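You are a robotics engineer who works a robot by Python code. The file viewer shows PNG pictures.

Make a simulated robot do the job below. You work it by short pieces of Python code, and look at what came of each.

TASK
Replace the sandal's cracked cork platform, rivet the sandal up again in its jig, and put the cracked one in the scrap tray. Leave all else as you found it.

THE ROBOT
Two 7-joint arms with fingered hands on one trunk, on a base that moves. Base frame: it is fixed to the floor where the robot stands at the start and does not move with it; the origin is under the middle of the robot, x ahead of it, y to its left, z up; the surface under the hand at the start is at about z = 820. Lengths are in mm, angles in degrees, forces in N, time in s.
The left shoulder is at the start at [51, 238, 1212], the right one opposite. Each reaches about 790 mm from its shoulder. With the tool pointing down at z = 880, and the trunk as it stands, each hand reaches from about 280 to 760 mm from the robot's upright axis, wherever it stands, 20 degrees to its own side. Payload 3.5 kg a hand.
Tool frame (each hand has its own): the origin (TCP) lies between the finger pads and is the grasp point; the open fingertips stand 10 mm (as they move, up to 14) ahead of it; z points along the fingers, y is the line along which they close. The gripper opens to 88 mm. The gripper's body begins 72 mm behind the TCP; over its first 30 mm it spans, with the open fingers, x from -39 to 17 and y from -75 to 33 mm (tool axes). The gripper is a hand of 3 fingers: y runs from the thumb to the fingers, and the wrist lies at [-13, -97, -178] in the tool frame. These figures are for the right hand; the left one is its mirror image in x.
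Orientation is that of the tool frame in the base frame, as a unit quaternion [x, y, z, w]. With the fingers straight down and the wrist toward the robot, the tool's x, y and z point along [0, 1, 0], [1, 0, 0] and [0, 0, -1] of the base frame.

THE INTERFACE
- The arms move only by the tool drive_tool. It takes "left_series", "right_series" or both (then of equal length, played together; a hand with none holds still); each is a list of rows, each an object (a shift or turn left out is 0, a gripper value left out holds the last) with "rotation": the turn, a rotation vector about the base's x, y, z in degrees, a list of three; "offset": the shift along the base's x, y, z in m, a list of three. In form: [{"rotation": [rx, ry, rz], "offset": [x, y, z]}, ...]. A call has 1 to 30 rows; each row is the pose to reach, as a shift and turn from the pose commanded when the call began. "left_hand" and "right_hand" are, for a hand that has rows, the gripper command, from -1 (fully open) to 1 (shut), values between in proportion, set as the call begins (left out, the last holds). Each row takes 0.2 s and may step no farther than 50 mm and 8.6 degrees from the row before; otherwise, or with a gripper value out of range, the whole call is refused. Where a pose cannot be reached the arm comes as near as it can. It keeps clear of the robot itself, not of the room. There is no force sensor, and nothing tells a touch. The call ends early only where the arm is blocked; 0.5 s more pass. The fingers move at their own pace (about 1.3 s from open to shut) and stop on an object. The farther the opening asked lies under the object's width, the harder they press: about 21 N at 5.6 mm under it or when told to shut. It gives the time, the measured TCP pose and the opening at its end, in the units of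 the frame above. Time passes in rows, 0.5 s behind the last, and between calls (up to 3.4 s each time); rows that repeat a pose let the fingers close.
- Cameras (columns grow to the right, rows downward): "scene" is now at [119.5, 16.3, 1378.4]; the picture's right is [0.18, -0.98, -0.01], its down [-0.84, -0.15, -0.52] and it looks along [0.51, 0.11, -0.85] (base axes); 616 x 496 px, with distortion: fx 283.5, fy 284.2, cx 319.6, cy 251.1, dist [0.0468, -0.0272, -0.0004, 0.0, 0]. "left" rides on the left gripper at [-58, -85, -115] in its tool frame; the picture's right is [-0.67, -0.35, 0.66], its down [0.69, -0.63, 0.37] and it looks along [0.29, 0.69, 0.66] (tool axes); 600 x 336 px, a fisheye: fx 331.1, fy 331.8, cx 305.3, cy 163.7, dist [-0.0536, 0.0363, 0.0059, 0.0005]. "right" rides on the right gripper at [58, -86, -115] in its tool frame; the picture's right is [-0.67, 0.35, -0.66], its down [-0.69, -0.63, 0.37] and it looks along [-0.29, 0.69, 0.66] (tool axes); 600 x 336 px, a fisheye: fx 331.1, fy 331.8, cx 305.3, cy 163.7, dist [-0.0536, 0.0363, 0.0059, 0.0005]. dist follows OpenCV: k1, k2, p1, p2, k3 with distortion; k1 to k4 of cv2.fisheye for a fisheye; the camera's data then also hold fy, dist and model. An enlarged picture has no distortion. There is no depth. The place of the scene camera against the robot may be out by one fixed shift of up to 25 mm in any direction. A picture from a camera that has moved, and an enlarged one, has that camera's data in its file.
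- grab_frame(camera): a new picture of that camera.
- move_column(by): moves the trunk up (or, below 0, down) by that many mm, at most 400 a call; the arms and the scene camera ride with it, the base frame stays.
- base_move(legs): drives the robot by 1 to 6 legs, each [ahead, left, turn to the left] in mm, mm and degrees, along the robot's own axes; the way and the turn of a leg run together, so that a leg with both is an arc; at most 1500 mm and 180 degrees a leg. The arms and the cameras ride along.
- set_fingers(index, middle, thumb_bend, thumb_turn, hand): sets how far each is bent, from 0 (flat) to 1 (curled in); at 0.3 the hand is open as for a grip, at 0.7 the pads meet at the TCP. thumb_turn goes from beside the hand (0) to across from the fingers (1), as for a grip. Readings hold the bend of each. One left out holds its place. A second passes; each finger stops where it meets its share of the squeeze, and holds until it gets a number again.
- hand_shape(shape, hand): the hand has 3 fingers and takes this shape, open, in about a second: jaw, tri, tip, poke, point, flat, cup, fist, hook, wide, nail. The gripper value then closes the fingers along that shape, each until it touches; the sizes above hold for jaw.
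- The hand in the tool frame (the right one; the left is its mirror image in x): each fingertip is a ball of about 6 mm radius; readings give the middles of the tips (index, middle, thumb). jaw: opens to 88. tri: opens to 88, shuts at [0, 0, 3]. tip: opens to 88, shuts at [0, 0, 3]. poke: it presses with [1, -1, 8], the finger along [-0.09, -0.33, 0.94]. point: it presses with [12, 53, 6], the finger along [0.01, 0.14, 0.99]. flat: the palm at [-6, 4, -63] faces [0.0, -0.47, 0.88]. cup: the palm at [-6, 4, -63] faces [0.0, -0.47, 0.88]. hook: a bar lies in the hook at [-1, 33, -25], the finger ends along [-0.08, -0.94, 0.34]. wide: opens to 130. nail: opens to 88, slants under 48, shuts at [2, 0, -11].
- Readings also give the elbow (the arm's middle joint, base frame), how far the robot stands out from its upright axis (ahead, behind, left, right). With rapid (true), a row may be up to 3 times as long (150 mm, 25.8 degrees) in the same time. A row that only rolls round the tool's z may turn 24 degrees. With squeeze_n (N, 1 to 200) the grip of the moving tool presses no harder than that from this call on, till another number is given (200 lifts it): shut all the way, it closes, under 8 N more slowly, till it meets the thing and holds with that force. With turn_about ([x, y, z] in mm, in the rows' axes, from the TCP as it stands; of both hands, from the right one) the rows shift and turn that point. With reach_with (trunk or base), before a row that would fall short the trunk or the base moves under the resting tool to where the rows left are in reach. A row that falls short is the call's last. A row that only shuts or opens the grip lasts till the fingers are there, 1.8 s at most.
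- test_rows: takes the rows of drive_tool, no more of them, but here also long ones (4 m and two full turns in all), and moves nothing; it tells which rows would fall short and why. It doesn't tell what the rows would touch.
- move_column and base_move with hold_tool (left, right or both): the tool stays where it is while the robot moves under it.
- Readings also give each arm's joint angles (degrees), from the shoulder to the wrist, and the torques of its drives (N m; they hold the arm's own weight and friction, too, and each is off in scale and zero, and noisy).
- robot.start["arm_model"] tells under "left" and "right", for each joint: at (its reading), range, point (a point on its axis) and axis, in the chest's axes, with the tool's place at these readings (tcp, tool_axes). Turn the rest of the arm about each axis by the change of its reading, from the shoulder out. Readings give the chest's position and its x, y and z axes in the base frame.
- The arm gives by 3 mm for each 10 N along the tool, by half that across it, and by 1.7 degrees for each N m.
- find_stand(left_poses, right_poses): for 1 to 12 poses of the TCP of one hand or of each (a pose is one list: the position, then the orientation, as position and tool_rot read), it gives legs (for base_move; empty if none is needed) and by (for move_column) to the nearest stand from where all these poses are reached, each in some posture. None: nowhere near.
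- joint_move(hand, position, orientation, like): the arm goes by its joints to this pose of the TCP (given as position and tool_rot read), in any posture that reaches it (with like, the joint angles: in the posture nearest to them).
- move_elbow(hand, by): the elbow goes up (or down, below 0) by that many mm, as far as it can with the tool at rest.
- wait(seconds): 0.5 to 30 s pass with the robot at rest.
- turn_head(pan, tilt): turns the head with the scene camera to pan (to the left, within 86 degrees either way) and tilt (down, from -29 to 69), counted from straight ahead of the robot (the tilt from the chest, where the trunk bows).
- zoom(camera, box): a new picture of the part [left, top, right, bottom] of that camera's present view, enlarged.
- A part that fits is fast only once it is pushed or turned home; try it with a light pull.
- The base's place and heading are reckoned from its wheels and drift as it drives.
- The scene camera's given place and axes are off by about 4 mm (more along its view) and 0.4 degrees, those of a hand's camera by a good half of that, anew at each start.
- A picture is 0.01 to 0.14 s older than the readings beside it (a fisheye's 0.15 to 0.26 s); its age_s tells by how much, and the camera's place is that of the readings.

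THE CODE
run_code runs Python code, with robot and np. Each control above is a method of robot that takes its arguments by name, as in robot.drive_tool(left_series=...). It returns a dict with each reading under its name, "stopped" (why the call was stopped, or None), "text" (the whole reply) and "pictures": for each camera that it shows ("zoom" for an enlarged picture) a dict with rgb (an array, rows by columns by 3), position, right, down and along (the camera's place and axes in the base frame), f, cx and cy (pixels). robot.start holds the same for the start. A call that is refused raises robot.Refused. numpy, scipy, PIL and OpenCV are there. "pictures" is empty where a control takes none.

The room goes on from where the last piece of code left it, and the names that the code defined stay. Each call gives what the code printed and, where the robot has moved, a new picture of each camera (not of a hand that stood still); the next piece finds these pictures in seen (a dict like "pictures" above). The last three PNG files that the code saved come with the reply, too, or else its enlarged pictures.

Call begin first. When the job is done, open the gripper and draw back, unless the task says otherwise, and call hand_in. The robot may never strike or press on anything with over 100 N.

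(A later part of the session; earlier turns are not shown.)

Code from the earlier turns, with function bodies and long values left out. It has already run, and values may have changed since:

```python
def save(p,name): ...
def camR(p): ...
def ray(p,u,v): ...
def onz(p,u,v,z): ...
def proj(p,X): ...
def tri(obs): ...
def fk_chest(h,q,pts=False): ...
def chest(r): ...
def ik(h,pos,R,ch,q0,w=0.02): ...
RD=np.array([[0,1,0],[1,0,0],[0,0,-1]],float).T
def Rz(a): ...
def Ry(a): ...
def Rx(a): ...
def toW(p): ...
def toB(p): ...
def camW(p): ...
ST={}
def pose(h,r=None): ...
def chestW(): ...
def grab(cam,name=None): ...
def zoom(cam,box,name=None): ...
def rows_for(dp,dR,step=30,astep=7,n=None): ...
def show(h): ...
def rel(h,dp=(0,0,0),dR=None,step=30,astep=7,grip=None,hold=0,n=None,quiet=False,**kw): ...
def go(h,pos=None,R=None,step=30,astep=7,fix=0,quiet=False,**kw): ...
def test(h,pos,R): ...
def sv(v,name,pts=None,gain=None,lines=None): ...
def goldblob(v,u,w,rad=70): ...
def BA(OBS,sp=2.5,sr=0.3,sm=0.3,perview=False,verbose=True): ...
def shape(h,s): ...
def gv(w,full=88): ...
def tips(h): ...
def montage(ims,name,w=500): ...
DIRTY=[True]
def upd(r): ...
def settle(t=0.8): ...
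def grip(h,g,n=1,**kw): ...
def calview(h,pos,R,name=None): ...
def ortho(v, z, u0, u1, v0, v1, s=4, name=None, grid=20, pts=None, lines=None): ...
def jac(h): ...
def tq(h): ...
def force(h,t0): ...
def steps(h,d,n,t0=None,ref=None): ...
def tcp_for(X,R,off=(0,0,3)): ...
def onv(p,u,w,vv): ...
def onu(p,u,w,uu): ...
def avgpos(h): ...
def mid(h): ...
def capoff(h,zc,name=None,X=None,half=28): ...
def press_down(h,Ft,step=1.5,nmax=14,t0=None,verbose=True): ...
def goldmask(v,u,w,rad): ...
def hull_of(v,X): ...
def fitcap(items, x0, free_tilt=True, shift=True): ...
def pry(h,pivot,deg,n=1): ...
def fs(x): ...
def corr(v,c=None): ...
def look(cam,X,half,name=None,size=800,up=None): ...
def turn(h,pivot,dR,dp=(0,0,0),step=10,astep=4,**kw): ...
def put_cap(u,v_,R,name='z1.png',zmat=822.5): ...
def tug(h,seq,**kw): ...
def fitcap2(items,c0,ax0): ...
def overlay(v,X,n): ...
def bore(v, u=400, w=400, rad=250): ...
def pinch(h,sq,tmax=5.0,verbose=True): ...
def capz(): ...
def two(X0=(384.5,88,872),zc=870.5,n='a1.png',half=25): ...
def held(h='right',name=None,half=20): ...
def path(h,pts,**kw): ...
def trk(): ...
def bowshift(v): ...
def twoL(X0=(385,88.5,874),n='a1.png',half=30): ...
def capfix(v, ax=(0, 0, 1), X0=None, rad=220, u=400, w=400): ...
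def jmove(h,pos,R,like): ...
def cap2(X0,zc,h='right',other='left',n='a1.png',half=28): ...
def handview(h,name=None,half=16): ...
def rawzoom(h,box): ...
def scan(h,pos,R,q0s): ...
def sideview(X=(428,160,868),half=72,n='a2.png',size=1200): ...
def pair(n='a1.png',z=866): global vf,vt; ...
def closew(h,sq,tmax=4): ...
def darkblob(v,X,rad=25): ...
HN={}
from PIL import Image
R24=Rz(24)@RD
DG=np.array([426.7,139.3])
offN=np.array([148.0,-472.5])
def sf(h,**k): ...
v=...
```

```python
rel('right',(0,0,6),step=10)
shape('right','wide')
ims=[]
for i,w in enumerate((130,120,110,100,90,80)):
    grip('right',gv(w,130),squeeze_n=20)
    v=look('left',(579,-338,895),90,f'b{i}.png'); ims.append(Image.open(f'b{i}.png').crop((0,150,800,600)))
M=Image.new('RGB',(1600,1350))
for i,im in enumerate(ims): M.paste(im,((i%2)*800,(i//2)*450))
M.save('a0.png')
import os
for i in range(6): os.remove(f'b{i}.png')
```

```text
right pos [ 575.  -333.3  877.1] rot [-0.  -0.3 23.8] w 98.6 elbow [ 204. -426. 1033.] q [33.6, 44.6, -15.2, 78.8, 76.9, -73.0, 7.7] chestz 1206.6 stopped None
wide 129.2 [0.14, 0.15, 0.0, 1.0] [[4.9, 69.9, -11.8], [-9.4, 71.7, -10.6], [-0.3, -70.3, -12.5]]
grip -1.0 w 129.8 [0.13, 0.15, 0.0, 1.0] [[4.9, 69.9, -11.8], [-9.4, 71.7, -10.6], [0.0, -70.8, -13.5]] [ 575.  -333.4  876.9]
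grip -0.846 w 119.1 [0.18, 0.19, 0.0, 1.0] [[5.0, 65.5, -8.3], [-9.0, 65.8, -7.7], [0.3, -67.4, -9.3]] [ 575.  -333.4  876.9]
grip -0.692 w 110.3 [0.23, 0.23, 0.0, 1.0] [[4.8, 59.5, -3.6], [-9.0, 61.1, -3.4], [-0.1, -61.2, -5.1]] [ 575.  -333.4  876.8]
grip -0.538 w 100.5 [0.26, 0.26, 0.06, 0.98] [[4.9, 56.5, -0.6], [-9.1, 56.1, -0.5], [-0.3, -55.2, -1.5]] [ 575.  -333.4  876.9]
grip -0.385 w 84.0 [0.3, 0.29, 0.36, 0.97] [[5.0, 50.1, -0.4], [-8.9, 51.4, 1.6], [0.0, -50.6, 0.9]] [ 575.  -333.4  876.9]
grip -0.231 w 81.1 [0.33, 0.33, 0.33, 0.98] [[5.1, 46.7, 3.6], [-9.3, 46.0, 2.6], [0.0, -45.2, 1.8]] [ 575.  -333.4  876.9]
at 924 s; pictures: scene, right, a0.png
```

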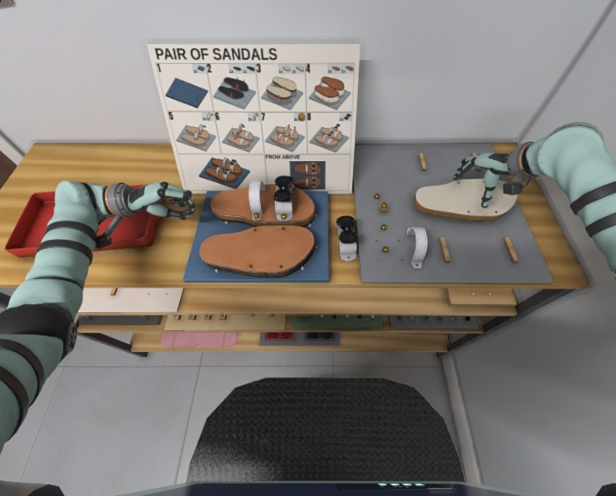

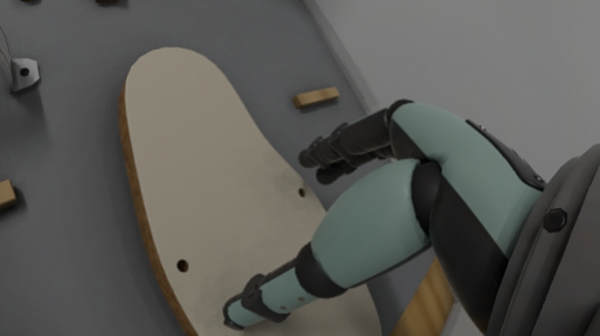

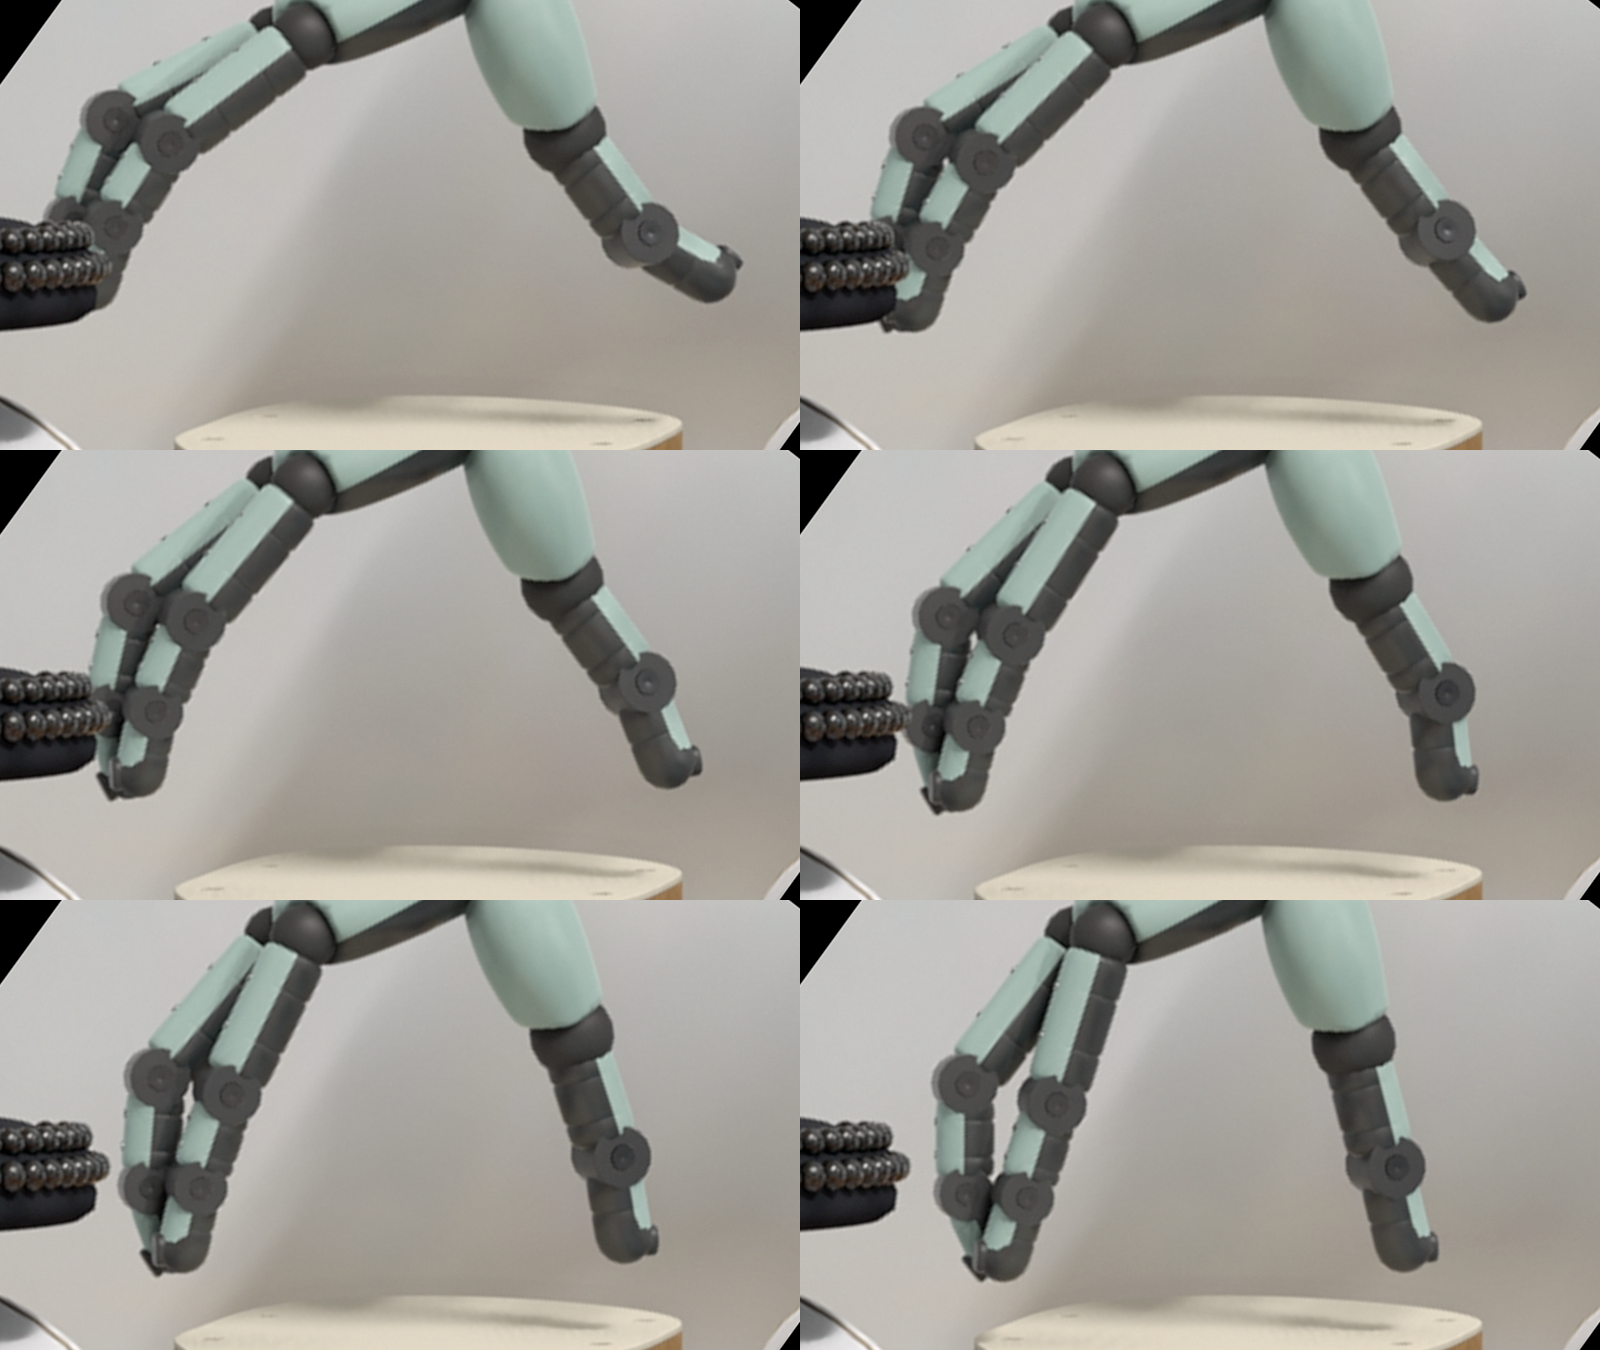

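```python
HJ={'RN':np.array([387,147.5]),'RF':np.array([475,147.5]),'FN':np.array([385,87.5]),'FF':np.array([477,87.5])}
def fit2(D):
    A=np.array([HJ[k] for k in D]); B=np.array([D[k][:2] for k in D]); a=A.mean(0); b=B.mean(0)
    H=(A-a).T@(B-b); th=np.arctan2(H[0,1]-H[1,0],H[0,0]+H[1,1]); R2=np.array([[np.cos(th),-np.sin(th)],[np.sin(th),np.cos(th)]])
    t=b-R2@a; print('yaw',np.degrees(th).round(2),'res',((A@R2.T+t)-B).round(1).tolist())
    return np.degrees(th),R2,t
def holes(v,guess,z,rad=30):
    D={}
    for k,g in guess.items():
        b=darkblob(v,np.r_[g[:2],z],rad); D[k]=onz(v,b[0],b[1],z); print(k,D[k].round(1),np.round(b))
    return D
grip('right',-1,squeeze_n=20)
v=look('right',(590,-325,853),80,'a0.png')
D=holes(v,{'RN':np.array([532.5,-326.3]),'RF':np.array([620.5,-326.5])},852.8,24)
sv(v,'a0.png',pts=[D[k] for k in D])
yaw,R2,t2=fit2(D)
DG2=np.array([421.7,137.1])
P=np.r_[R2@DG2+t2,852.8-11]; RG=Rz(24+yaw)@Ry(3)@RD
print(P)
```

```text
grip -1 w 129.7 [0.13, 0.15, 0.0, 1.0] [[5.3, 71.1, -12.2], [-9.3, 71.3, -10.5], [0.2, -70.9, -13.8]] [ 575.  -333.4  876.8]
RN [ 530.9 -327.4  852.8] [441. 686.]
RF [ 618.4 -326.8  852.8] [399. 301.]
yaw 0.37 res [[-0.3, -0.0], [0.3, 0.0]]
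[ 565.41 -337.56  841.8 ]
at 926 s; pictures: scene, right, a0.png
```

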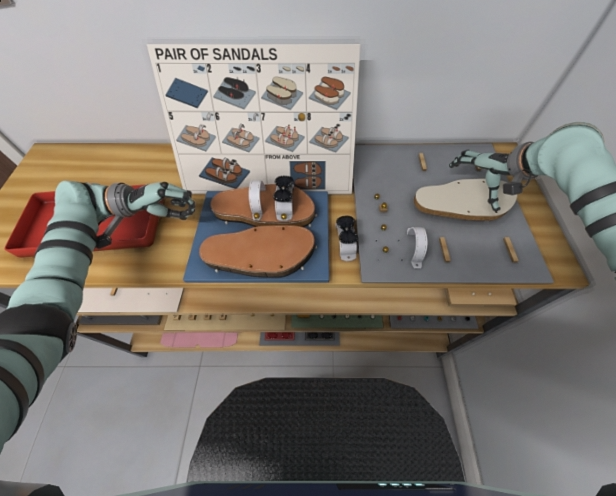

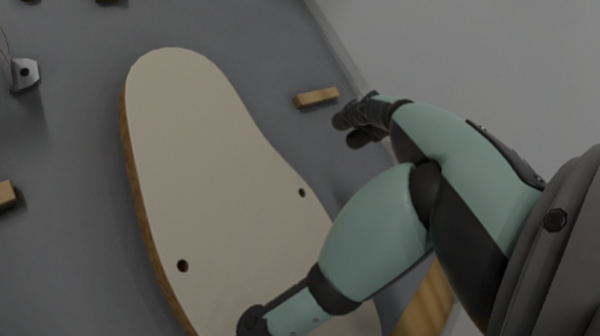

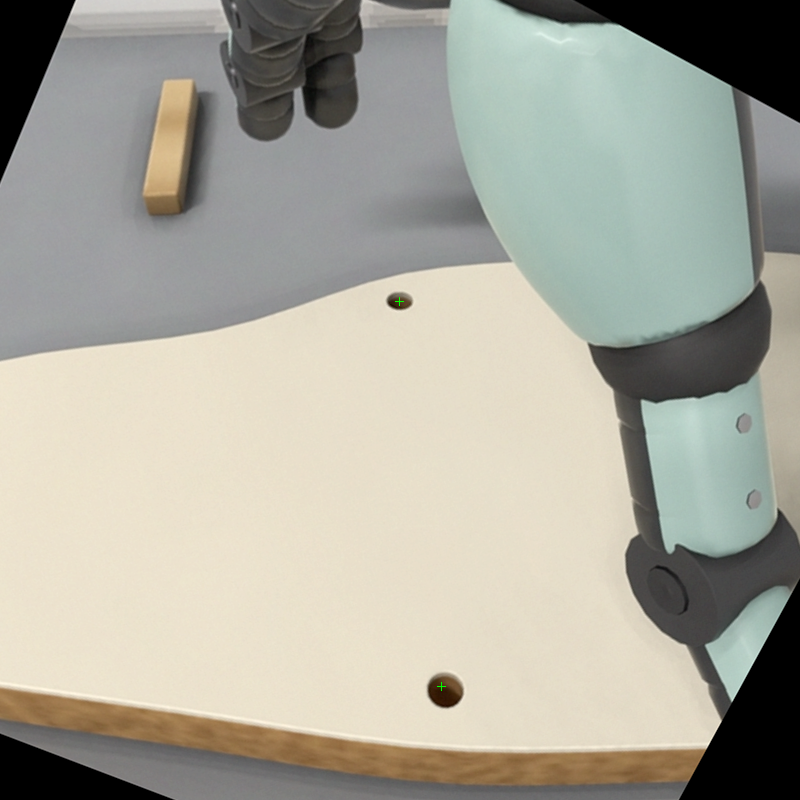

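```python
P=P+[-0.2,-0.2,0]; RG=Rz(24.2)@Ry(3)@RD
go('right',P+[0,0,22],RG,step=8,fix=1)
go('right',P,RG,step=6,fix=1)
print(tips('right').round(1))
v0=look('left',(575,-338,860),100,'a0.png')
closew('right',6)
print(((tips('right')[:,:2]-t2)@R2).round(1), tips('right')[:,2].round(1), ST['right_bend'])
v1=look('left',(575,-338,860),100,'a1.png')
v=look('right',(590,-325,853),80,'a2.png')
```

```text
right pos [ 565.7 -337.5  864.5] rot [-0.7  2.9 24.3] w 129.7 elbow [ 203. -425. 1032.] q [33.6, 44.7, -16.5, 77.9, 77.5, -75.0, 7.9] chestz 1206.6 stopped None
right pos [ 565.5 -339.4  842.8] rot [-0.6  3.5 24.4] w 129.7 elbow [ 202. -424. 1026.] q [32.9, 43.3, -17.1, 75.1, 76.3, -72.4, 5.2] chestz 1206.6 stopped None
[[ 628.6 -305.   850.7]
 [ 634.8 -318.2  848.9]
 [ 501.7 -368.1  860.9]]
close [117.2, 115.4, 114.9] [[5.2, 63.9, -8.1], [-8.8, 62.3, -3.0], [1.0, -62.5, -6.4]]
[[478.2 168.3]
 [482.2 154.7]
 [364.4 113.4]] [847.7 842.7 853.7] [0.2, 0.22, 0.0, 1.0]
at 933 s; pictures: scene, right, a0.png, a1.png, a2.png
```

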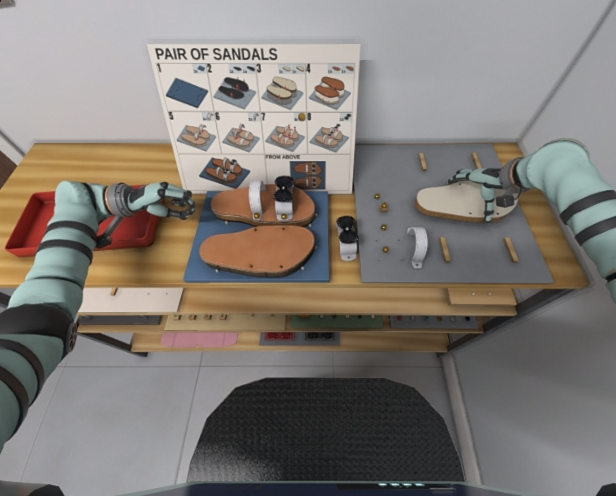

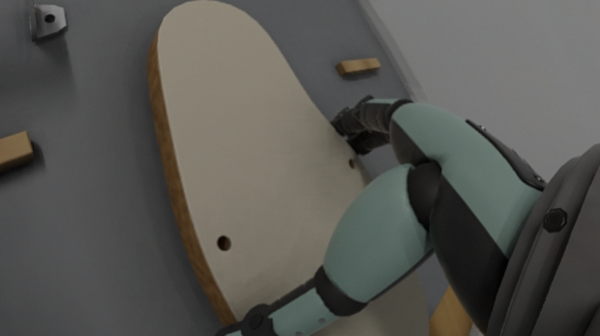

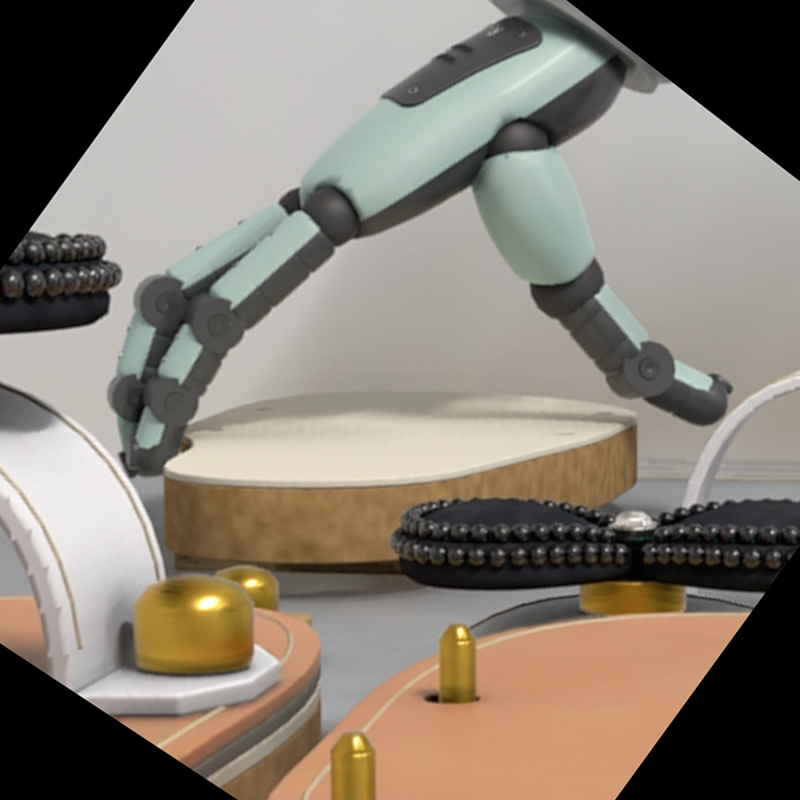

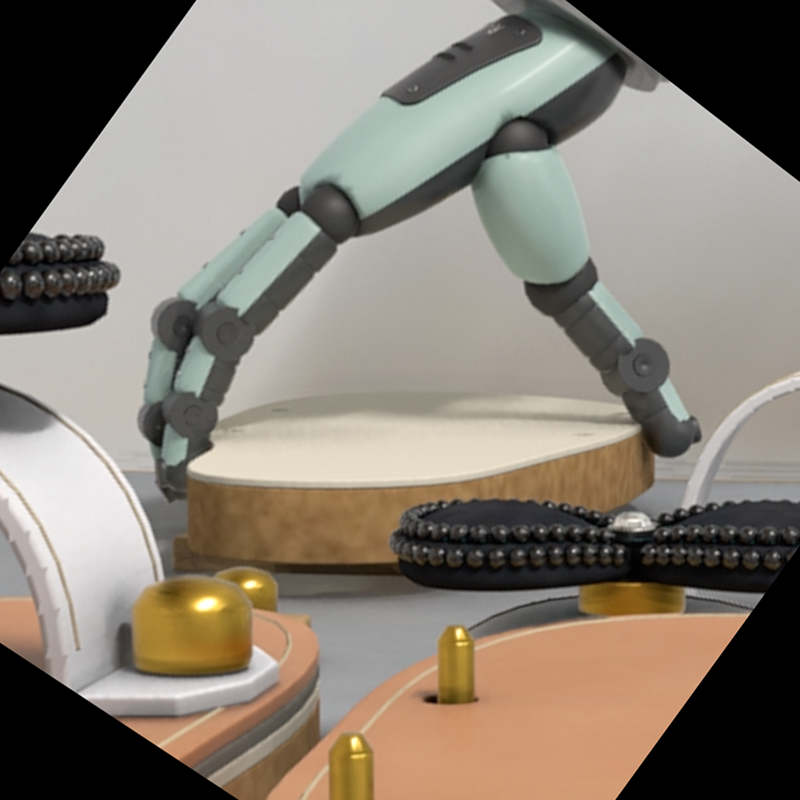

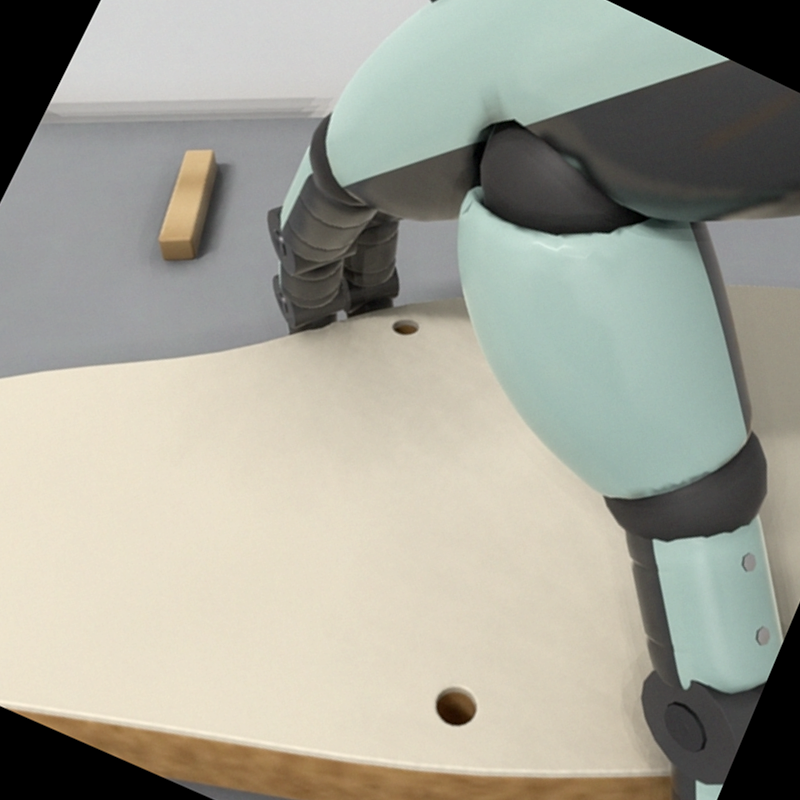

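```python
rel('right',(0,0,6),step=3,hold=1)
DIRTY[0]=False
v1=look('left',(575,-338,860),100,'a0.png')
print(ST['right_gripper_width'],ST['right_fingertips'])
upd(robot.wait(seconds=4)); DIRTY[0]=False
v2=look('left',(575,-338,860),100,'a1.png')
print(ST['right_gripper_width'],ST['right_fingertips'])
v=look('scene',(579,-338,850),140,'a2.png')
```

```text
right pos [ 564.2 -337.8  847.8] rot [-0.6  3.4 24.4] w 111.1 elbow [ 204. -422. 1029.] q [33.2, 43.8, -17.0, 76.0, 76.7, -73.3, 6.4] chestz 1206.6 stopped None
111.1 [[4.8, 61.4, -6.8], [-9.6, 58.5, -2.5], [-0.6, -58.4, -3.9]]
106.5 [[5.0, 59.1, -4.0], [-9.1, 58.4, -0.9], [0.1, -55.7, -1.8]]
at 938 s; pictures: scene, right, a0.png, a1.png, a2.png
```

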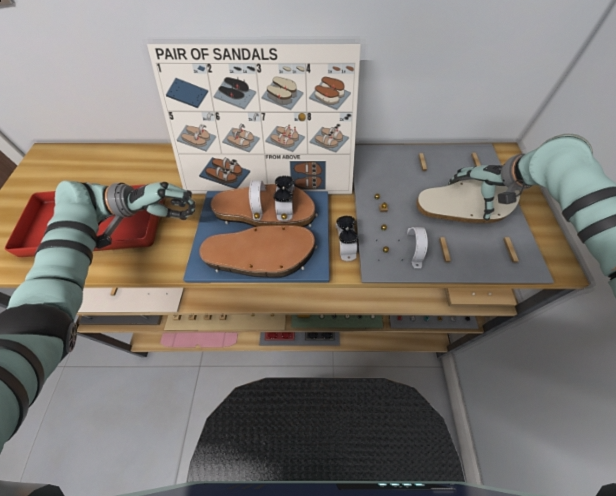

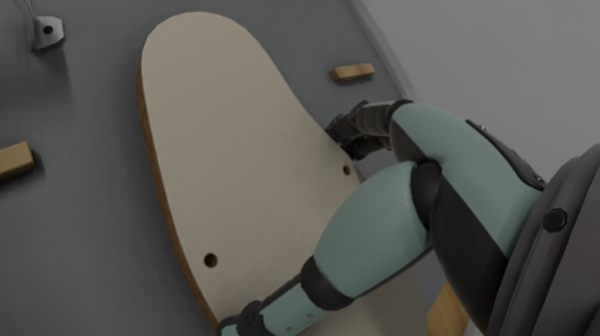

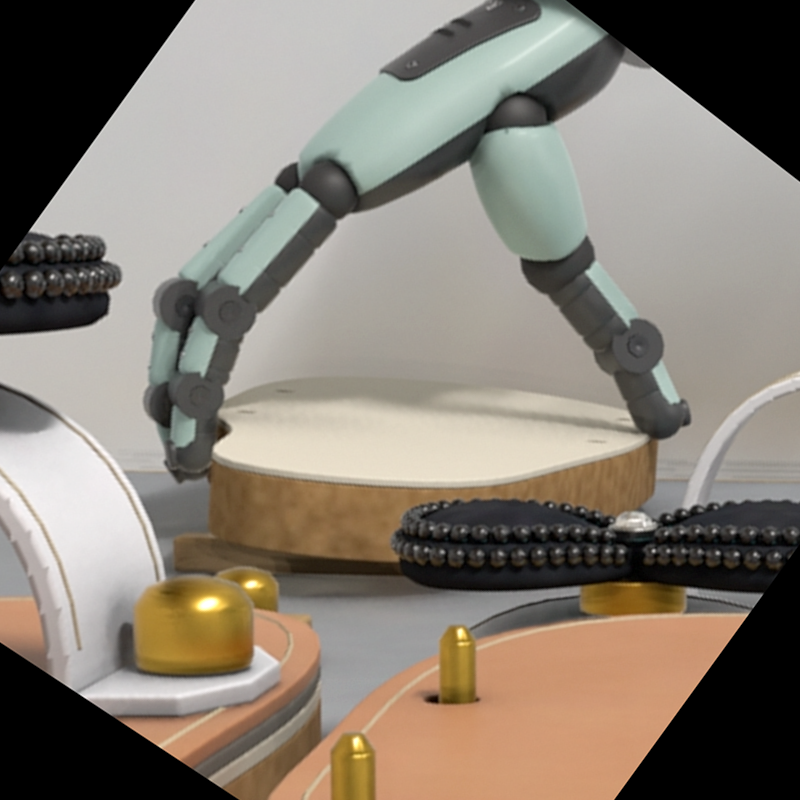

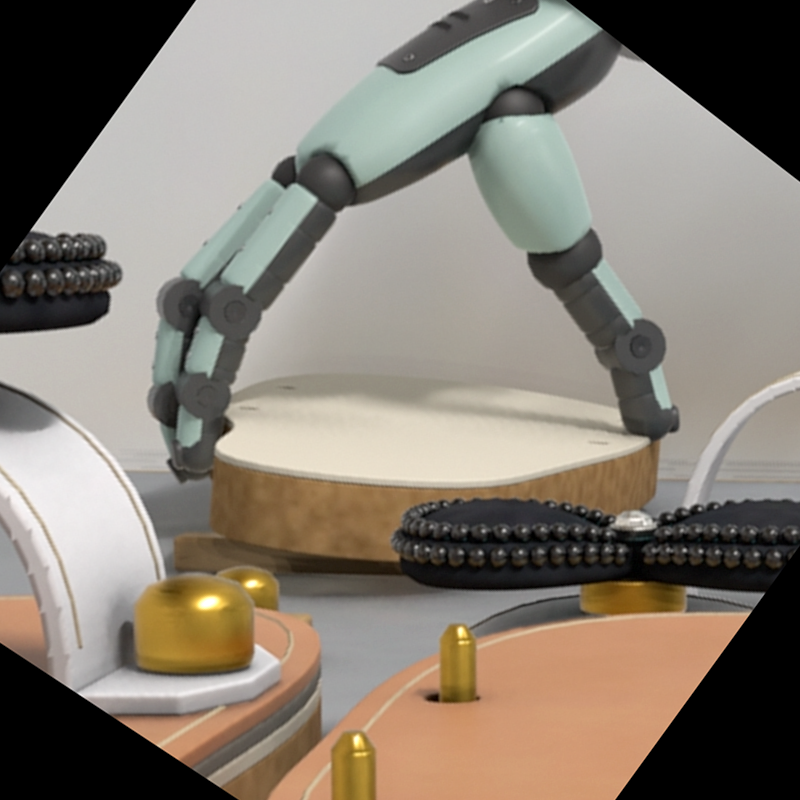

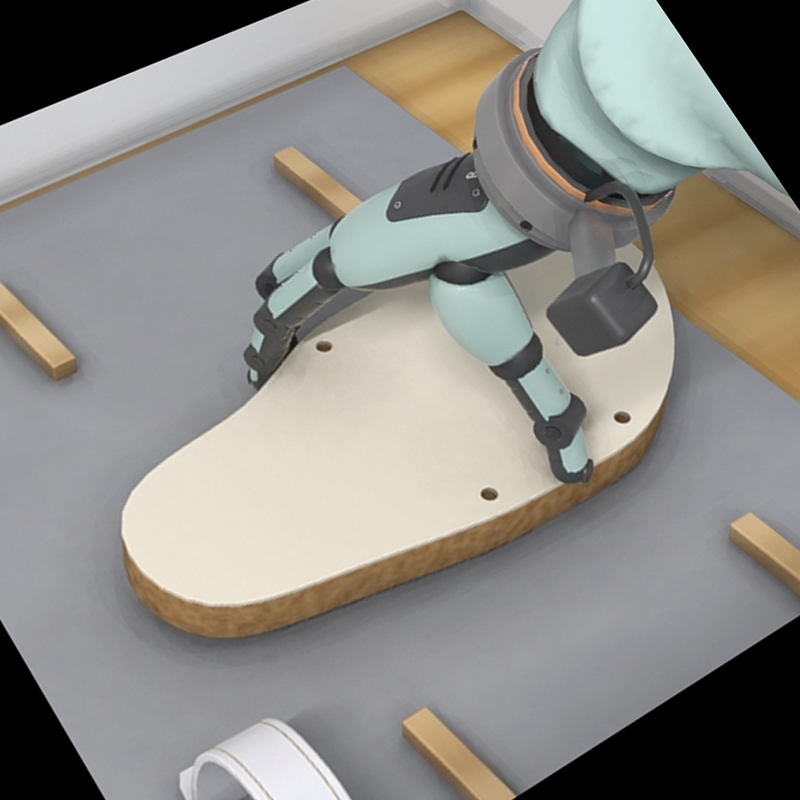

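```python
rel('right',(0,0,-7),step=4)
grip('right',-1,squeeze_n=20)
rel('right',(0,0,30),step=10)
go('right',(562,-333,876),Rz(14)@RD,astep=4)
v=look('right',(575,-325,853),80,'a0.png')
v2=look('left',(575,-338,860),100,'a1.png')
```

```text
right pos [ 563.9 -336.8  844.8] rot [-0.5  3.6 24.4] w 104.5 elbow [ 204. -424. 1026.] q [33.2, 43.5, -17.2, 75.4, 76.4, -73.0, 6.0] chestz 1207.9 stopped None
grip -1 w 129.7 [0.13, 0.15, 0.0, 1.0] [[5.3, 71.1, -11.5], [-9.1, 70.7, -11.3], [-0.2, -71.5, -12.7]] [ 563.2 -337.3  841.9]
right pos [ 563.1 -336.5  871.8] rot [-0.5  3.3 24.4] w 129.7 elbow [ 205. -426. 1035.] q [33.6, 45.1, -15.4, 79.2, 78.3, -77.6, 9.6] chestz 1206.6 stopped None
right pos [ 563.5 -333.5  877. ] rot [ 0.2 -0.3 14. ] w 129.7 elbow [ 189. -430. 1021.] q [30.0, 44.6, -14.5, 86.2, 67.9, -74.6, 23.7] chestz 1206.6 stopped None
at 943 s; pictures: scene, right, a0.png, a1.png
```

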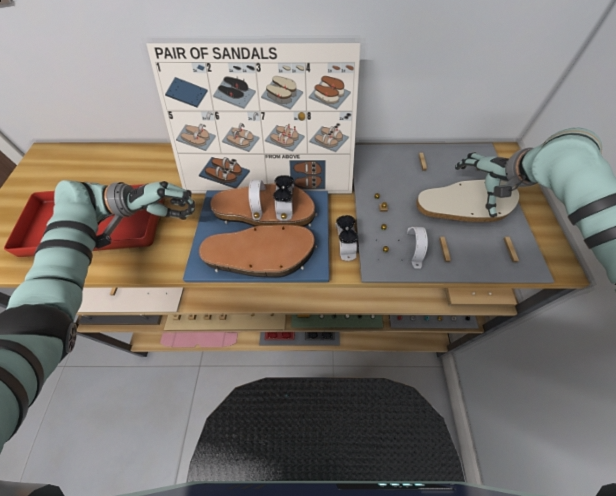

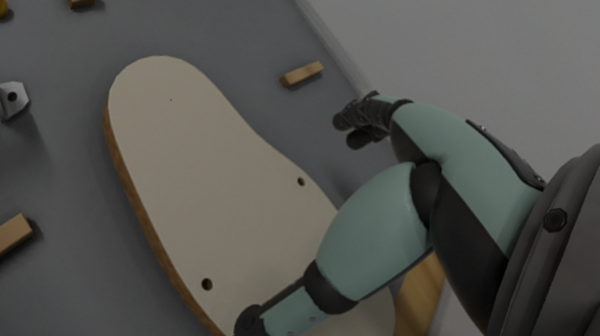

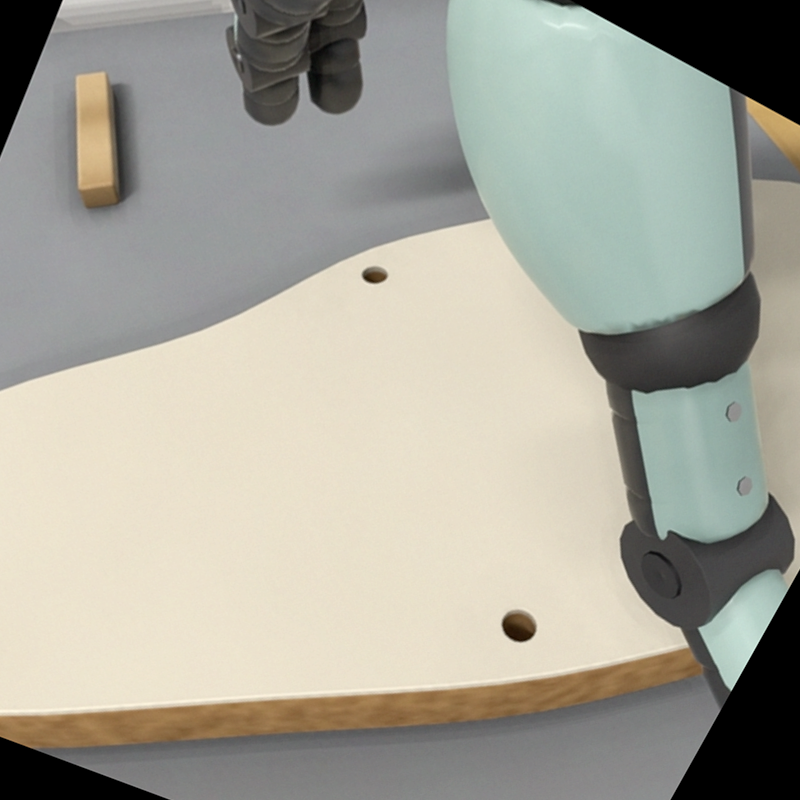

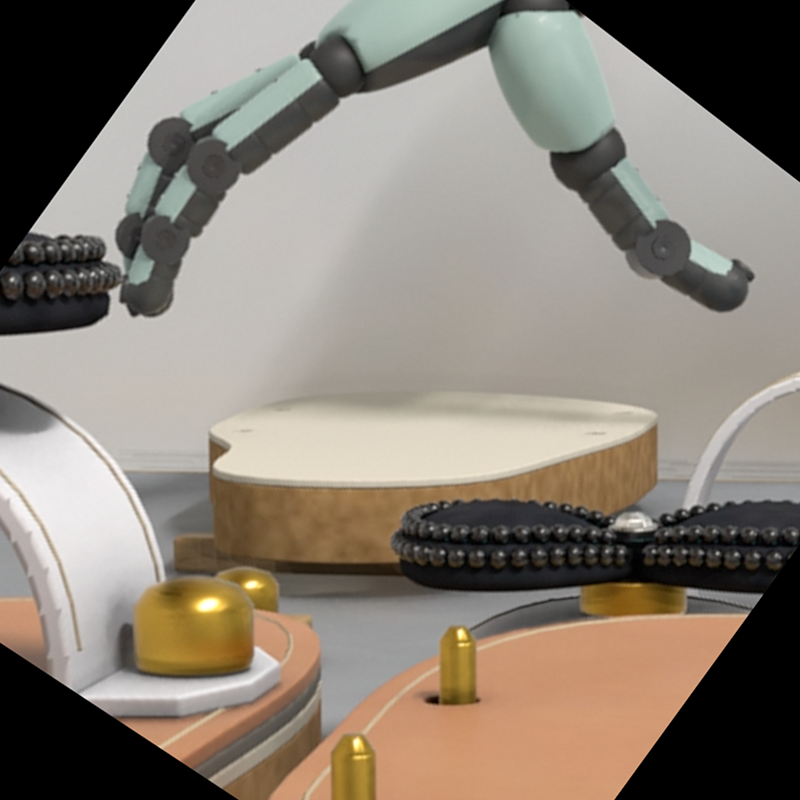

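```python
D=holes(v,{'RN':onz(v,519,626,852.8),'RF':onz(v,375,274,852.8)},852.8,26)
yaw,R2,t2=fit2(D)
DG3=np.array([427.4,142.8])
P=np.r_[R2@DG3+t2,852.8-13]; RG=Rz(14+yaw)@RD
go('right',P+[0,0,22],RG,step=8,fix=1)
go('right',P,RG,step=6,fix=1)
closew('right',8)
print(((tips('right')[:,:2]-t2)@R2).round(1), tips('right')[:,2].round(1), ST['right_bend'])
v1=look('left',(575,-338,860),100,'a0.png')
rel('right',(0,0,6),step=3,hold=1)
DIRTY[0]=False
v1=look('left',(575,-338,860),100,'a1.png')
print(ST['right_gripper_width'],ST['right_fingertips'])
upd(robot.wait(seconds=3)); DIRTY[0]=False
v2=look('left',(575,-338,860),100,'a2.png')
print(ST['right_gripper_width'],ST['right_fingertips'])
```

```text
RN [ 523.7 -332.8  852.8] [518. 626.]
RF [ 611.5 -328.   852.8] [374. 275.]
yaw 3.13 res [[-0.1, -0.0], [0.1, 0.0]]
right pos [ 562.1 -334.9  861.9] rot [-0.1 -0.1 17.3] w 129.7 elbow [ 189. -430. 1017.] q [29.8, 44.2, -14.9, 83.1, 69.7, -71.7, 16.8] chestz 1206.6 stopped None
right pos [ 563.7 -336.1  841.1] rot [-0.1 -0.1 17.1] w 129.7 elbow [ 188. -423. 1013.] q [29.5, 42.6, -15.7, 80.1, 68.0, -68.7, 14.2] chestz 1206.6 stopped None
close [110.3, 106.4, 106.0] [[5.3, 57.7, -3.0], [-9.0, 58.5, -3.2], [0.8, -60.1, -4.3]]
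[[482.8 161.6]
 [487.  147.9]
 [369.6 128.7]] [845.7 845.9 846.8] [0.25, 0.25, 0.0, 1.0]
right pos [ 563.9 -335.8  848.7] rot [-0.1 -0.1 17.1] w 103.6 elbow [ 190. -424. 1014.] q [29.7, 43.1, -15.5, 81.0, 68.5, -69.7, 15.2] chestz 1206.6 stopped None
103.6 [[5.1, 54.3, -1.6], [-9.1, 56.5, -0.1], [1.0, -59.5, -4.2]]
100.4 [[4.3, 55.2, 0.1], [-9.1, 56.5, -0.1], [1.0, -59.5, -4.2]]
at 953 s; pictures: scene, right, a0.png, a1.png, a2.png
```

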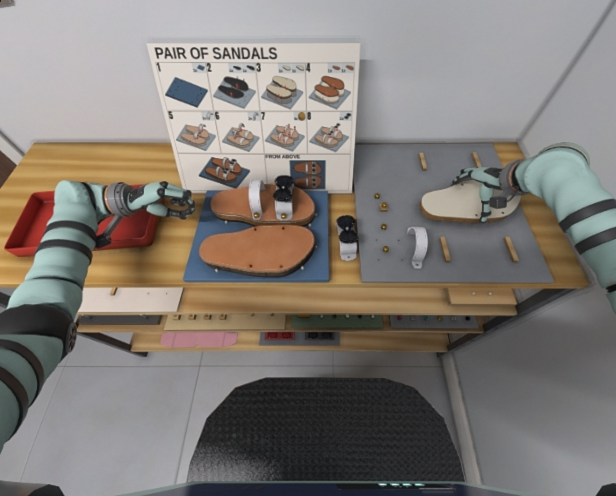

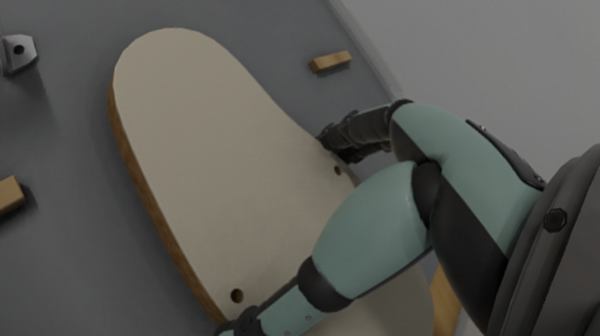

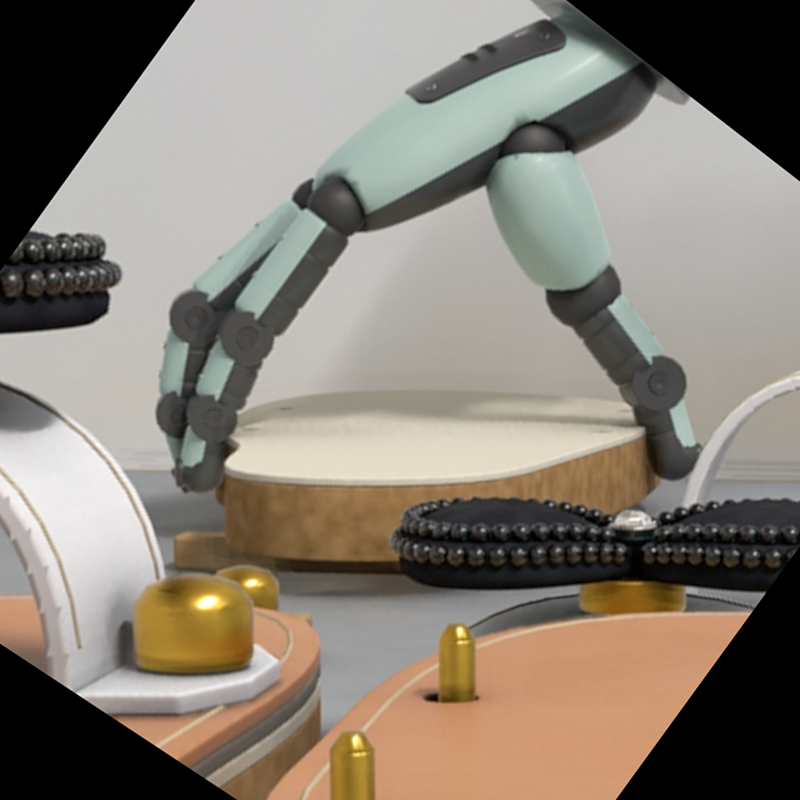

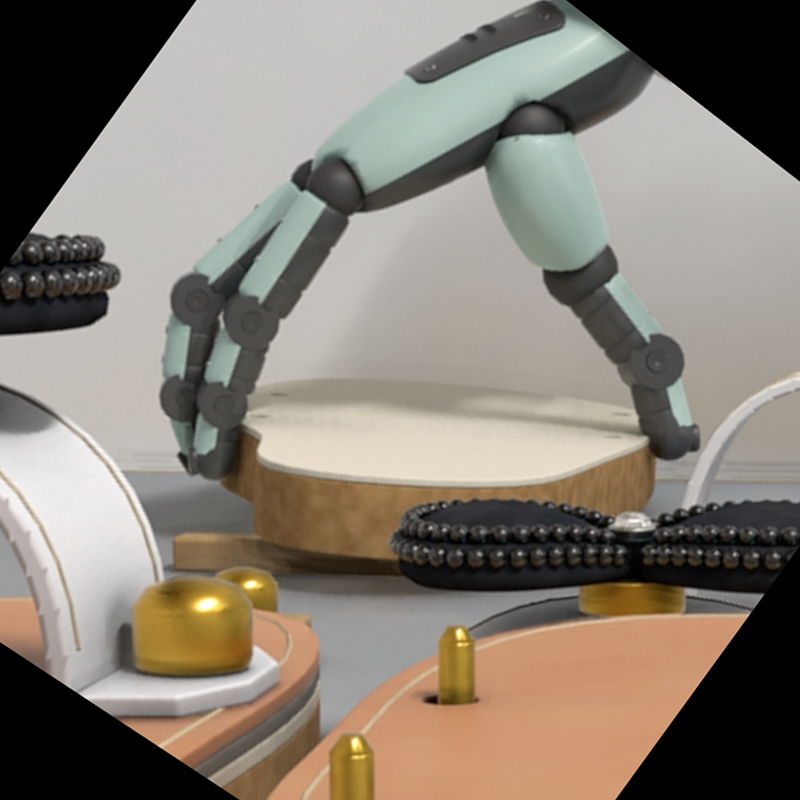

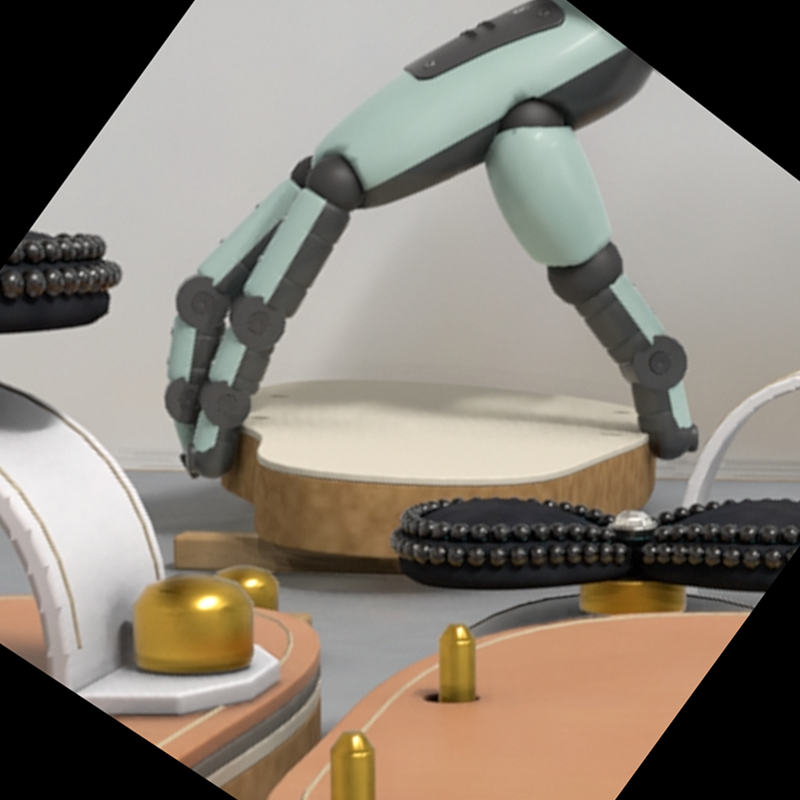

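```python
rel('right',(0,0,-7),step=4)
grip('right',-1,squeeze_n=20)
rel('right',(0,0,30),step=10)
go('right',(562,-333,876),Rz(10)@RD,astep=4)
v=look('right',(575,-335,853),80,'a0.png')
v2=look('scene',(579,-338,850),140,'a1.png')
```

```text
right pos [ 564.  -333.1  846.5] rot [-0.2 -0.  17.1] w 100.2 elbow [ 189. -422. 1012.] q [29.8, 42.7, -15.7, 80.3, 68.2, -69.2, 14.9] chestz 1205.6 stopped None
grip -1 w 129.8 [0.13, 0.15, 0.0, 1.0] [[4.6, 69.6, -12.1], [-7.9, 71.2, -11.6], [-0.1, -70.6, -12.1]] [ 563.6 -335.2  840. ]
right pos [ 563.1 -333.3  870.3] rot [-0.1  0.1 17. ] w 129.8 elbow [ 192. -431. 1024.] q [30.5, 44.9, -15.2, 84.0, 70.3, -73.2, 18.7] chestz 1205.2 stopped None
right pos [ 562.5 -334.   876.7] rot [0.4 0.3 9.8] w 129.8 elbow [ 191. -430. 1022.] q [30.0, 44.5, -15.0, 86.8, 65.4, -75.6, 29.7] chestz 1205.2 stopped None
at 958 s; pictures: scene, right, a0.png, a1.png
```

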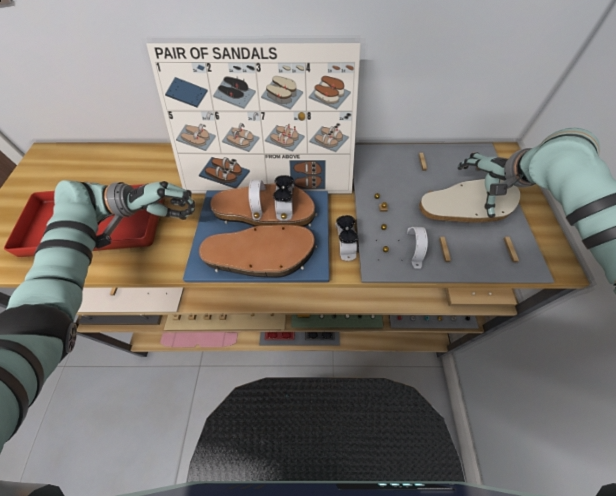

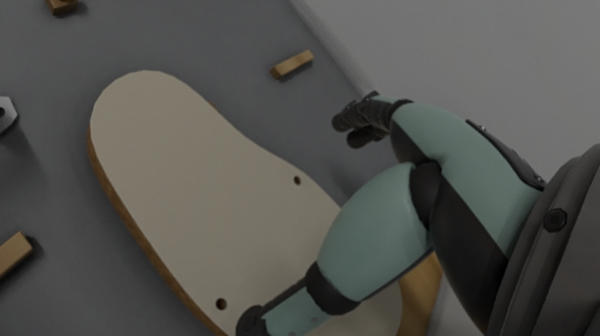

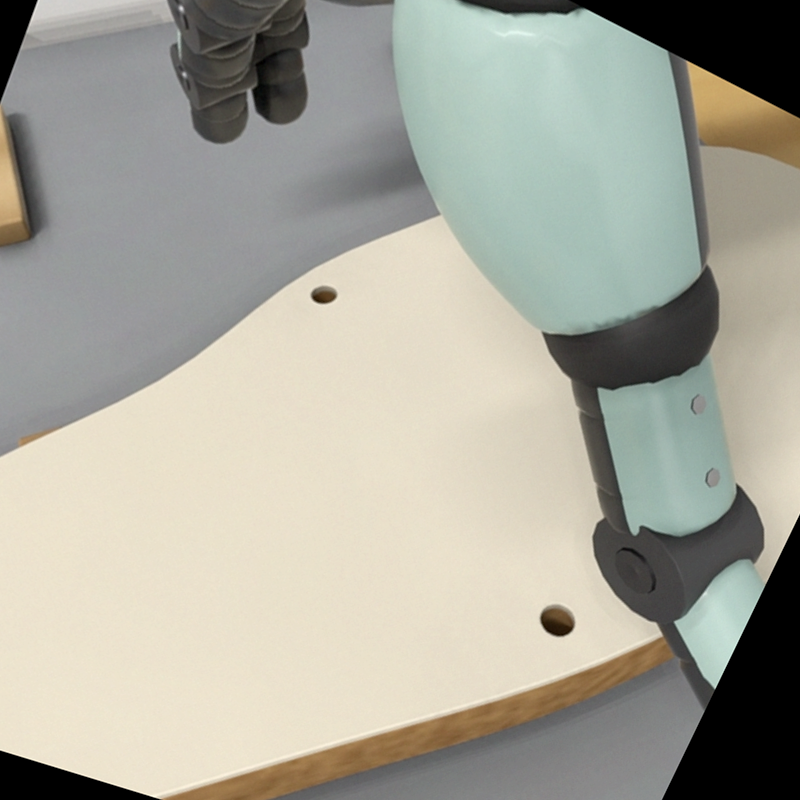

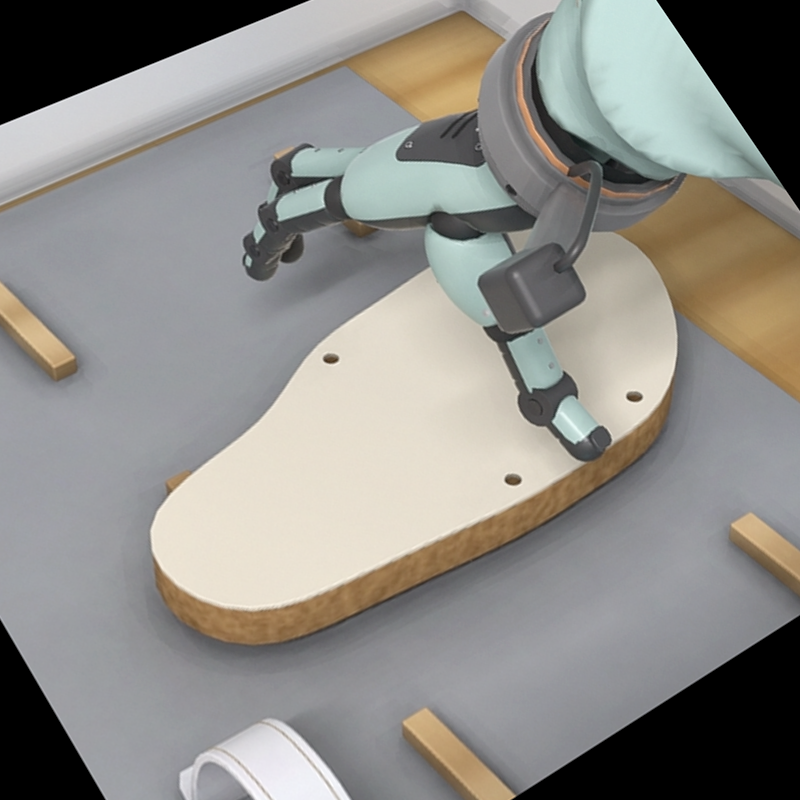

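```python
D=holes(v,{'RN':onz(v,557,620,852.8),'RF':onz(v,323,294,852.8)},852.8,26)
yaw,R2,t2=fit2(D)
SG=np.array([429.5,134.0])
P=np.r_[R2@SG+t2,852.8-11]; RG=Rz(yaw)@RD
go('right',P+[0,0,22],RG,step=8,fix=1)
go('right',P,RG,step=6,fix=1)
closew('right',6)
print(((tips('right')[:,:2]-t2)@R2).round(1), tips('right')[:,2].round(1), ST['right_bend'])
v1=look('left',(575,-338,860),100,'a0.png')
rel('right',(0,0,6),step=3,hold=1)
DIRTY[0]=False
v1=look('left',(575,-338,860),100,'a1.png')
print(ST['right_gripper_width'],ST['right_fingertips'])
```

```text
RN [ 521.5 -342.1  852.8] [557. 621.]
RF [ 609.  -330.3  852.8] [323. 295.]
yaw 7.62 res [[0.2, 0.0], [-0.2, -0.0]]
right pos [ 564.2 -348.3  863.6] rot [0.  0.  7.6] w 129.8 elbow [ 191. -428. 1016.] q [29.3, 44.3, -14.6, 84.3, 63.3, -72.9, 28.8] chestz 1205.2 stopped None
right pos [ 565.4 -350.1  840.1] rot [0.  0.  7.6] w 129.8 elbow [ 183. -424. 1013.] q [28.6, 42.7, -15.4, 81.3, 61.2, -69.0, 26.1] chestz 1205.2 stopped None
close [115.7, 110.5, 111.1] [[4.7, 57.3, -2.4], [-8.6, 58.4, -0.9], [1.3, -64.3, -6.1]]
[[485.7 138.1]
 [486.8 124.8]
 [364.1 134.8]] [843.7 842.2 847.8] [0.25, 0.25, 0.0, 1.0]
right pos [ 564.8 -349.4  847.1] rot [-0.   0.2  7.6] w 111.9 elbow [ 186. -423. 1012.] q [28.9, 43.2, -15.3, 82.1, 61.8, -70.2, 26.9] chestz 1205.2 stopped None
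111.9 [[5.0, 55.7, -3.1], [-9.2, 54.6, 0.3], [-0.4, -63.8, -7.2]]
at 965 s; pictures: scene, right, a0.png, a1.png
```

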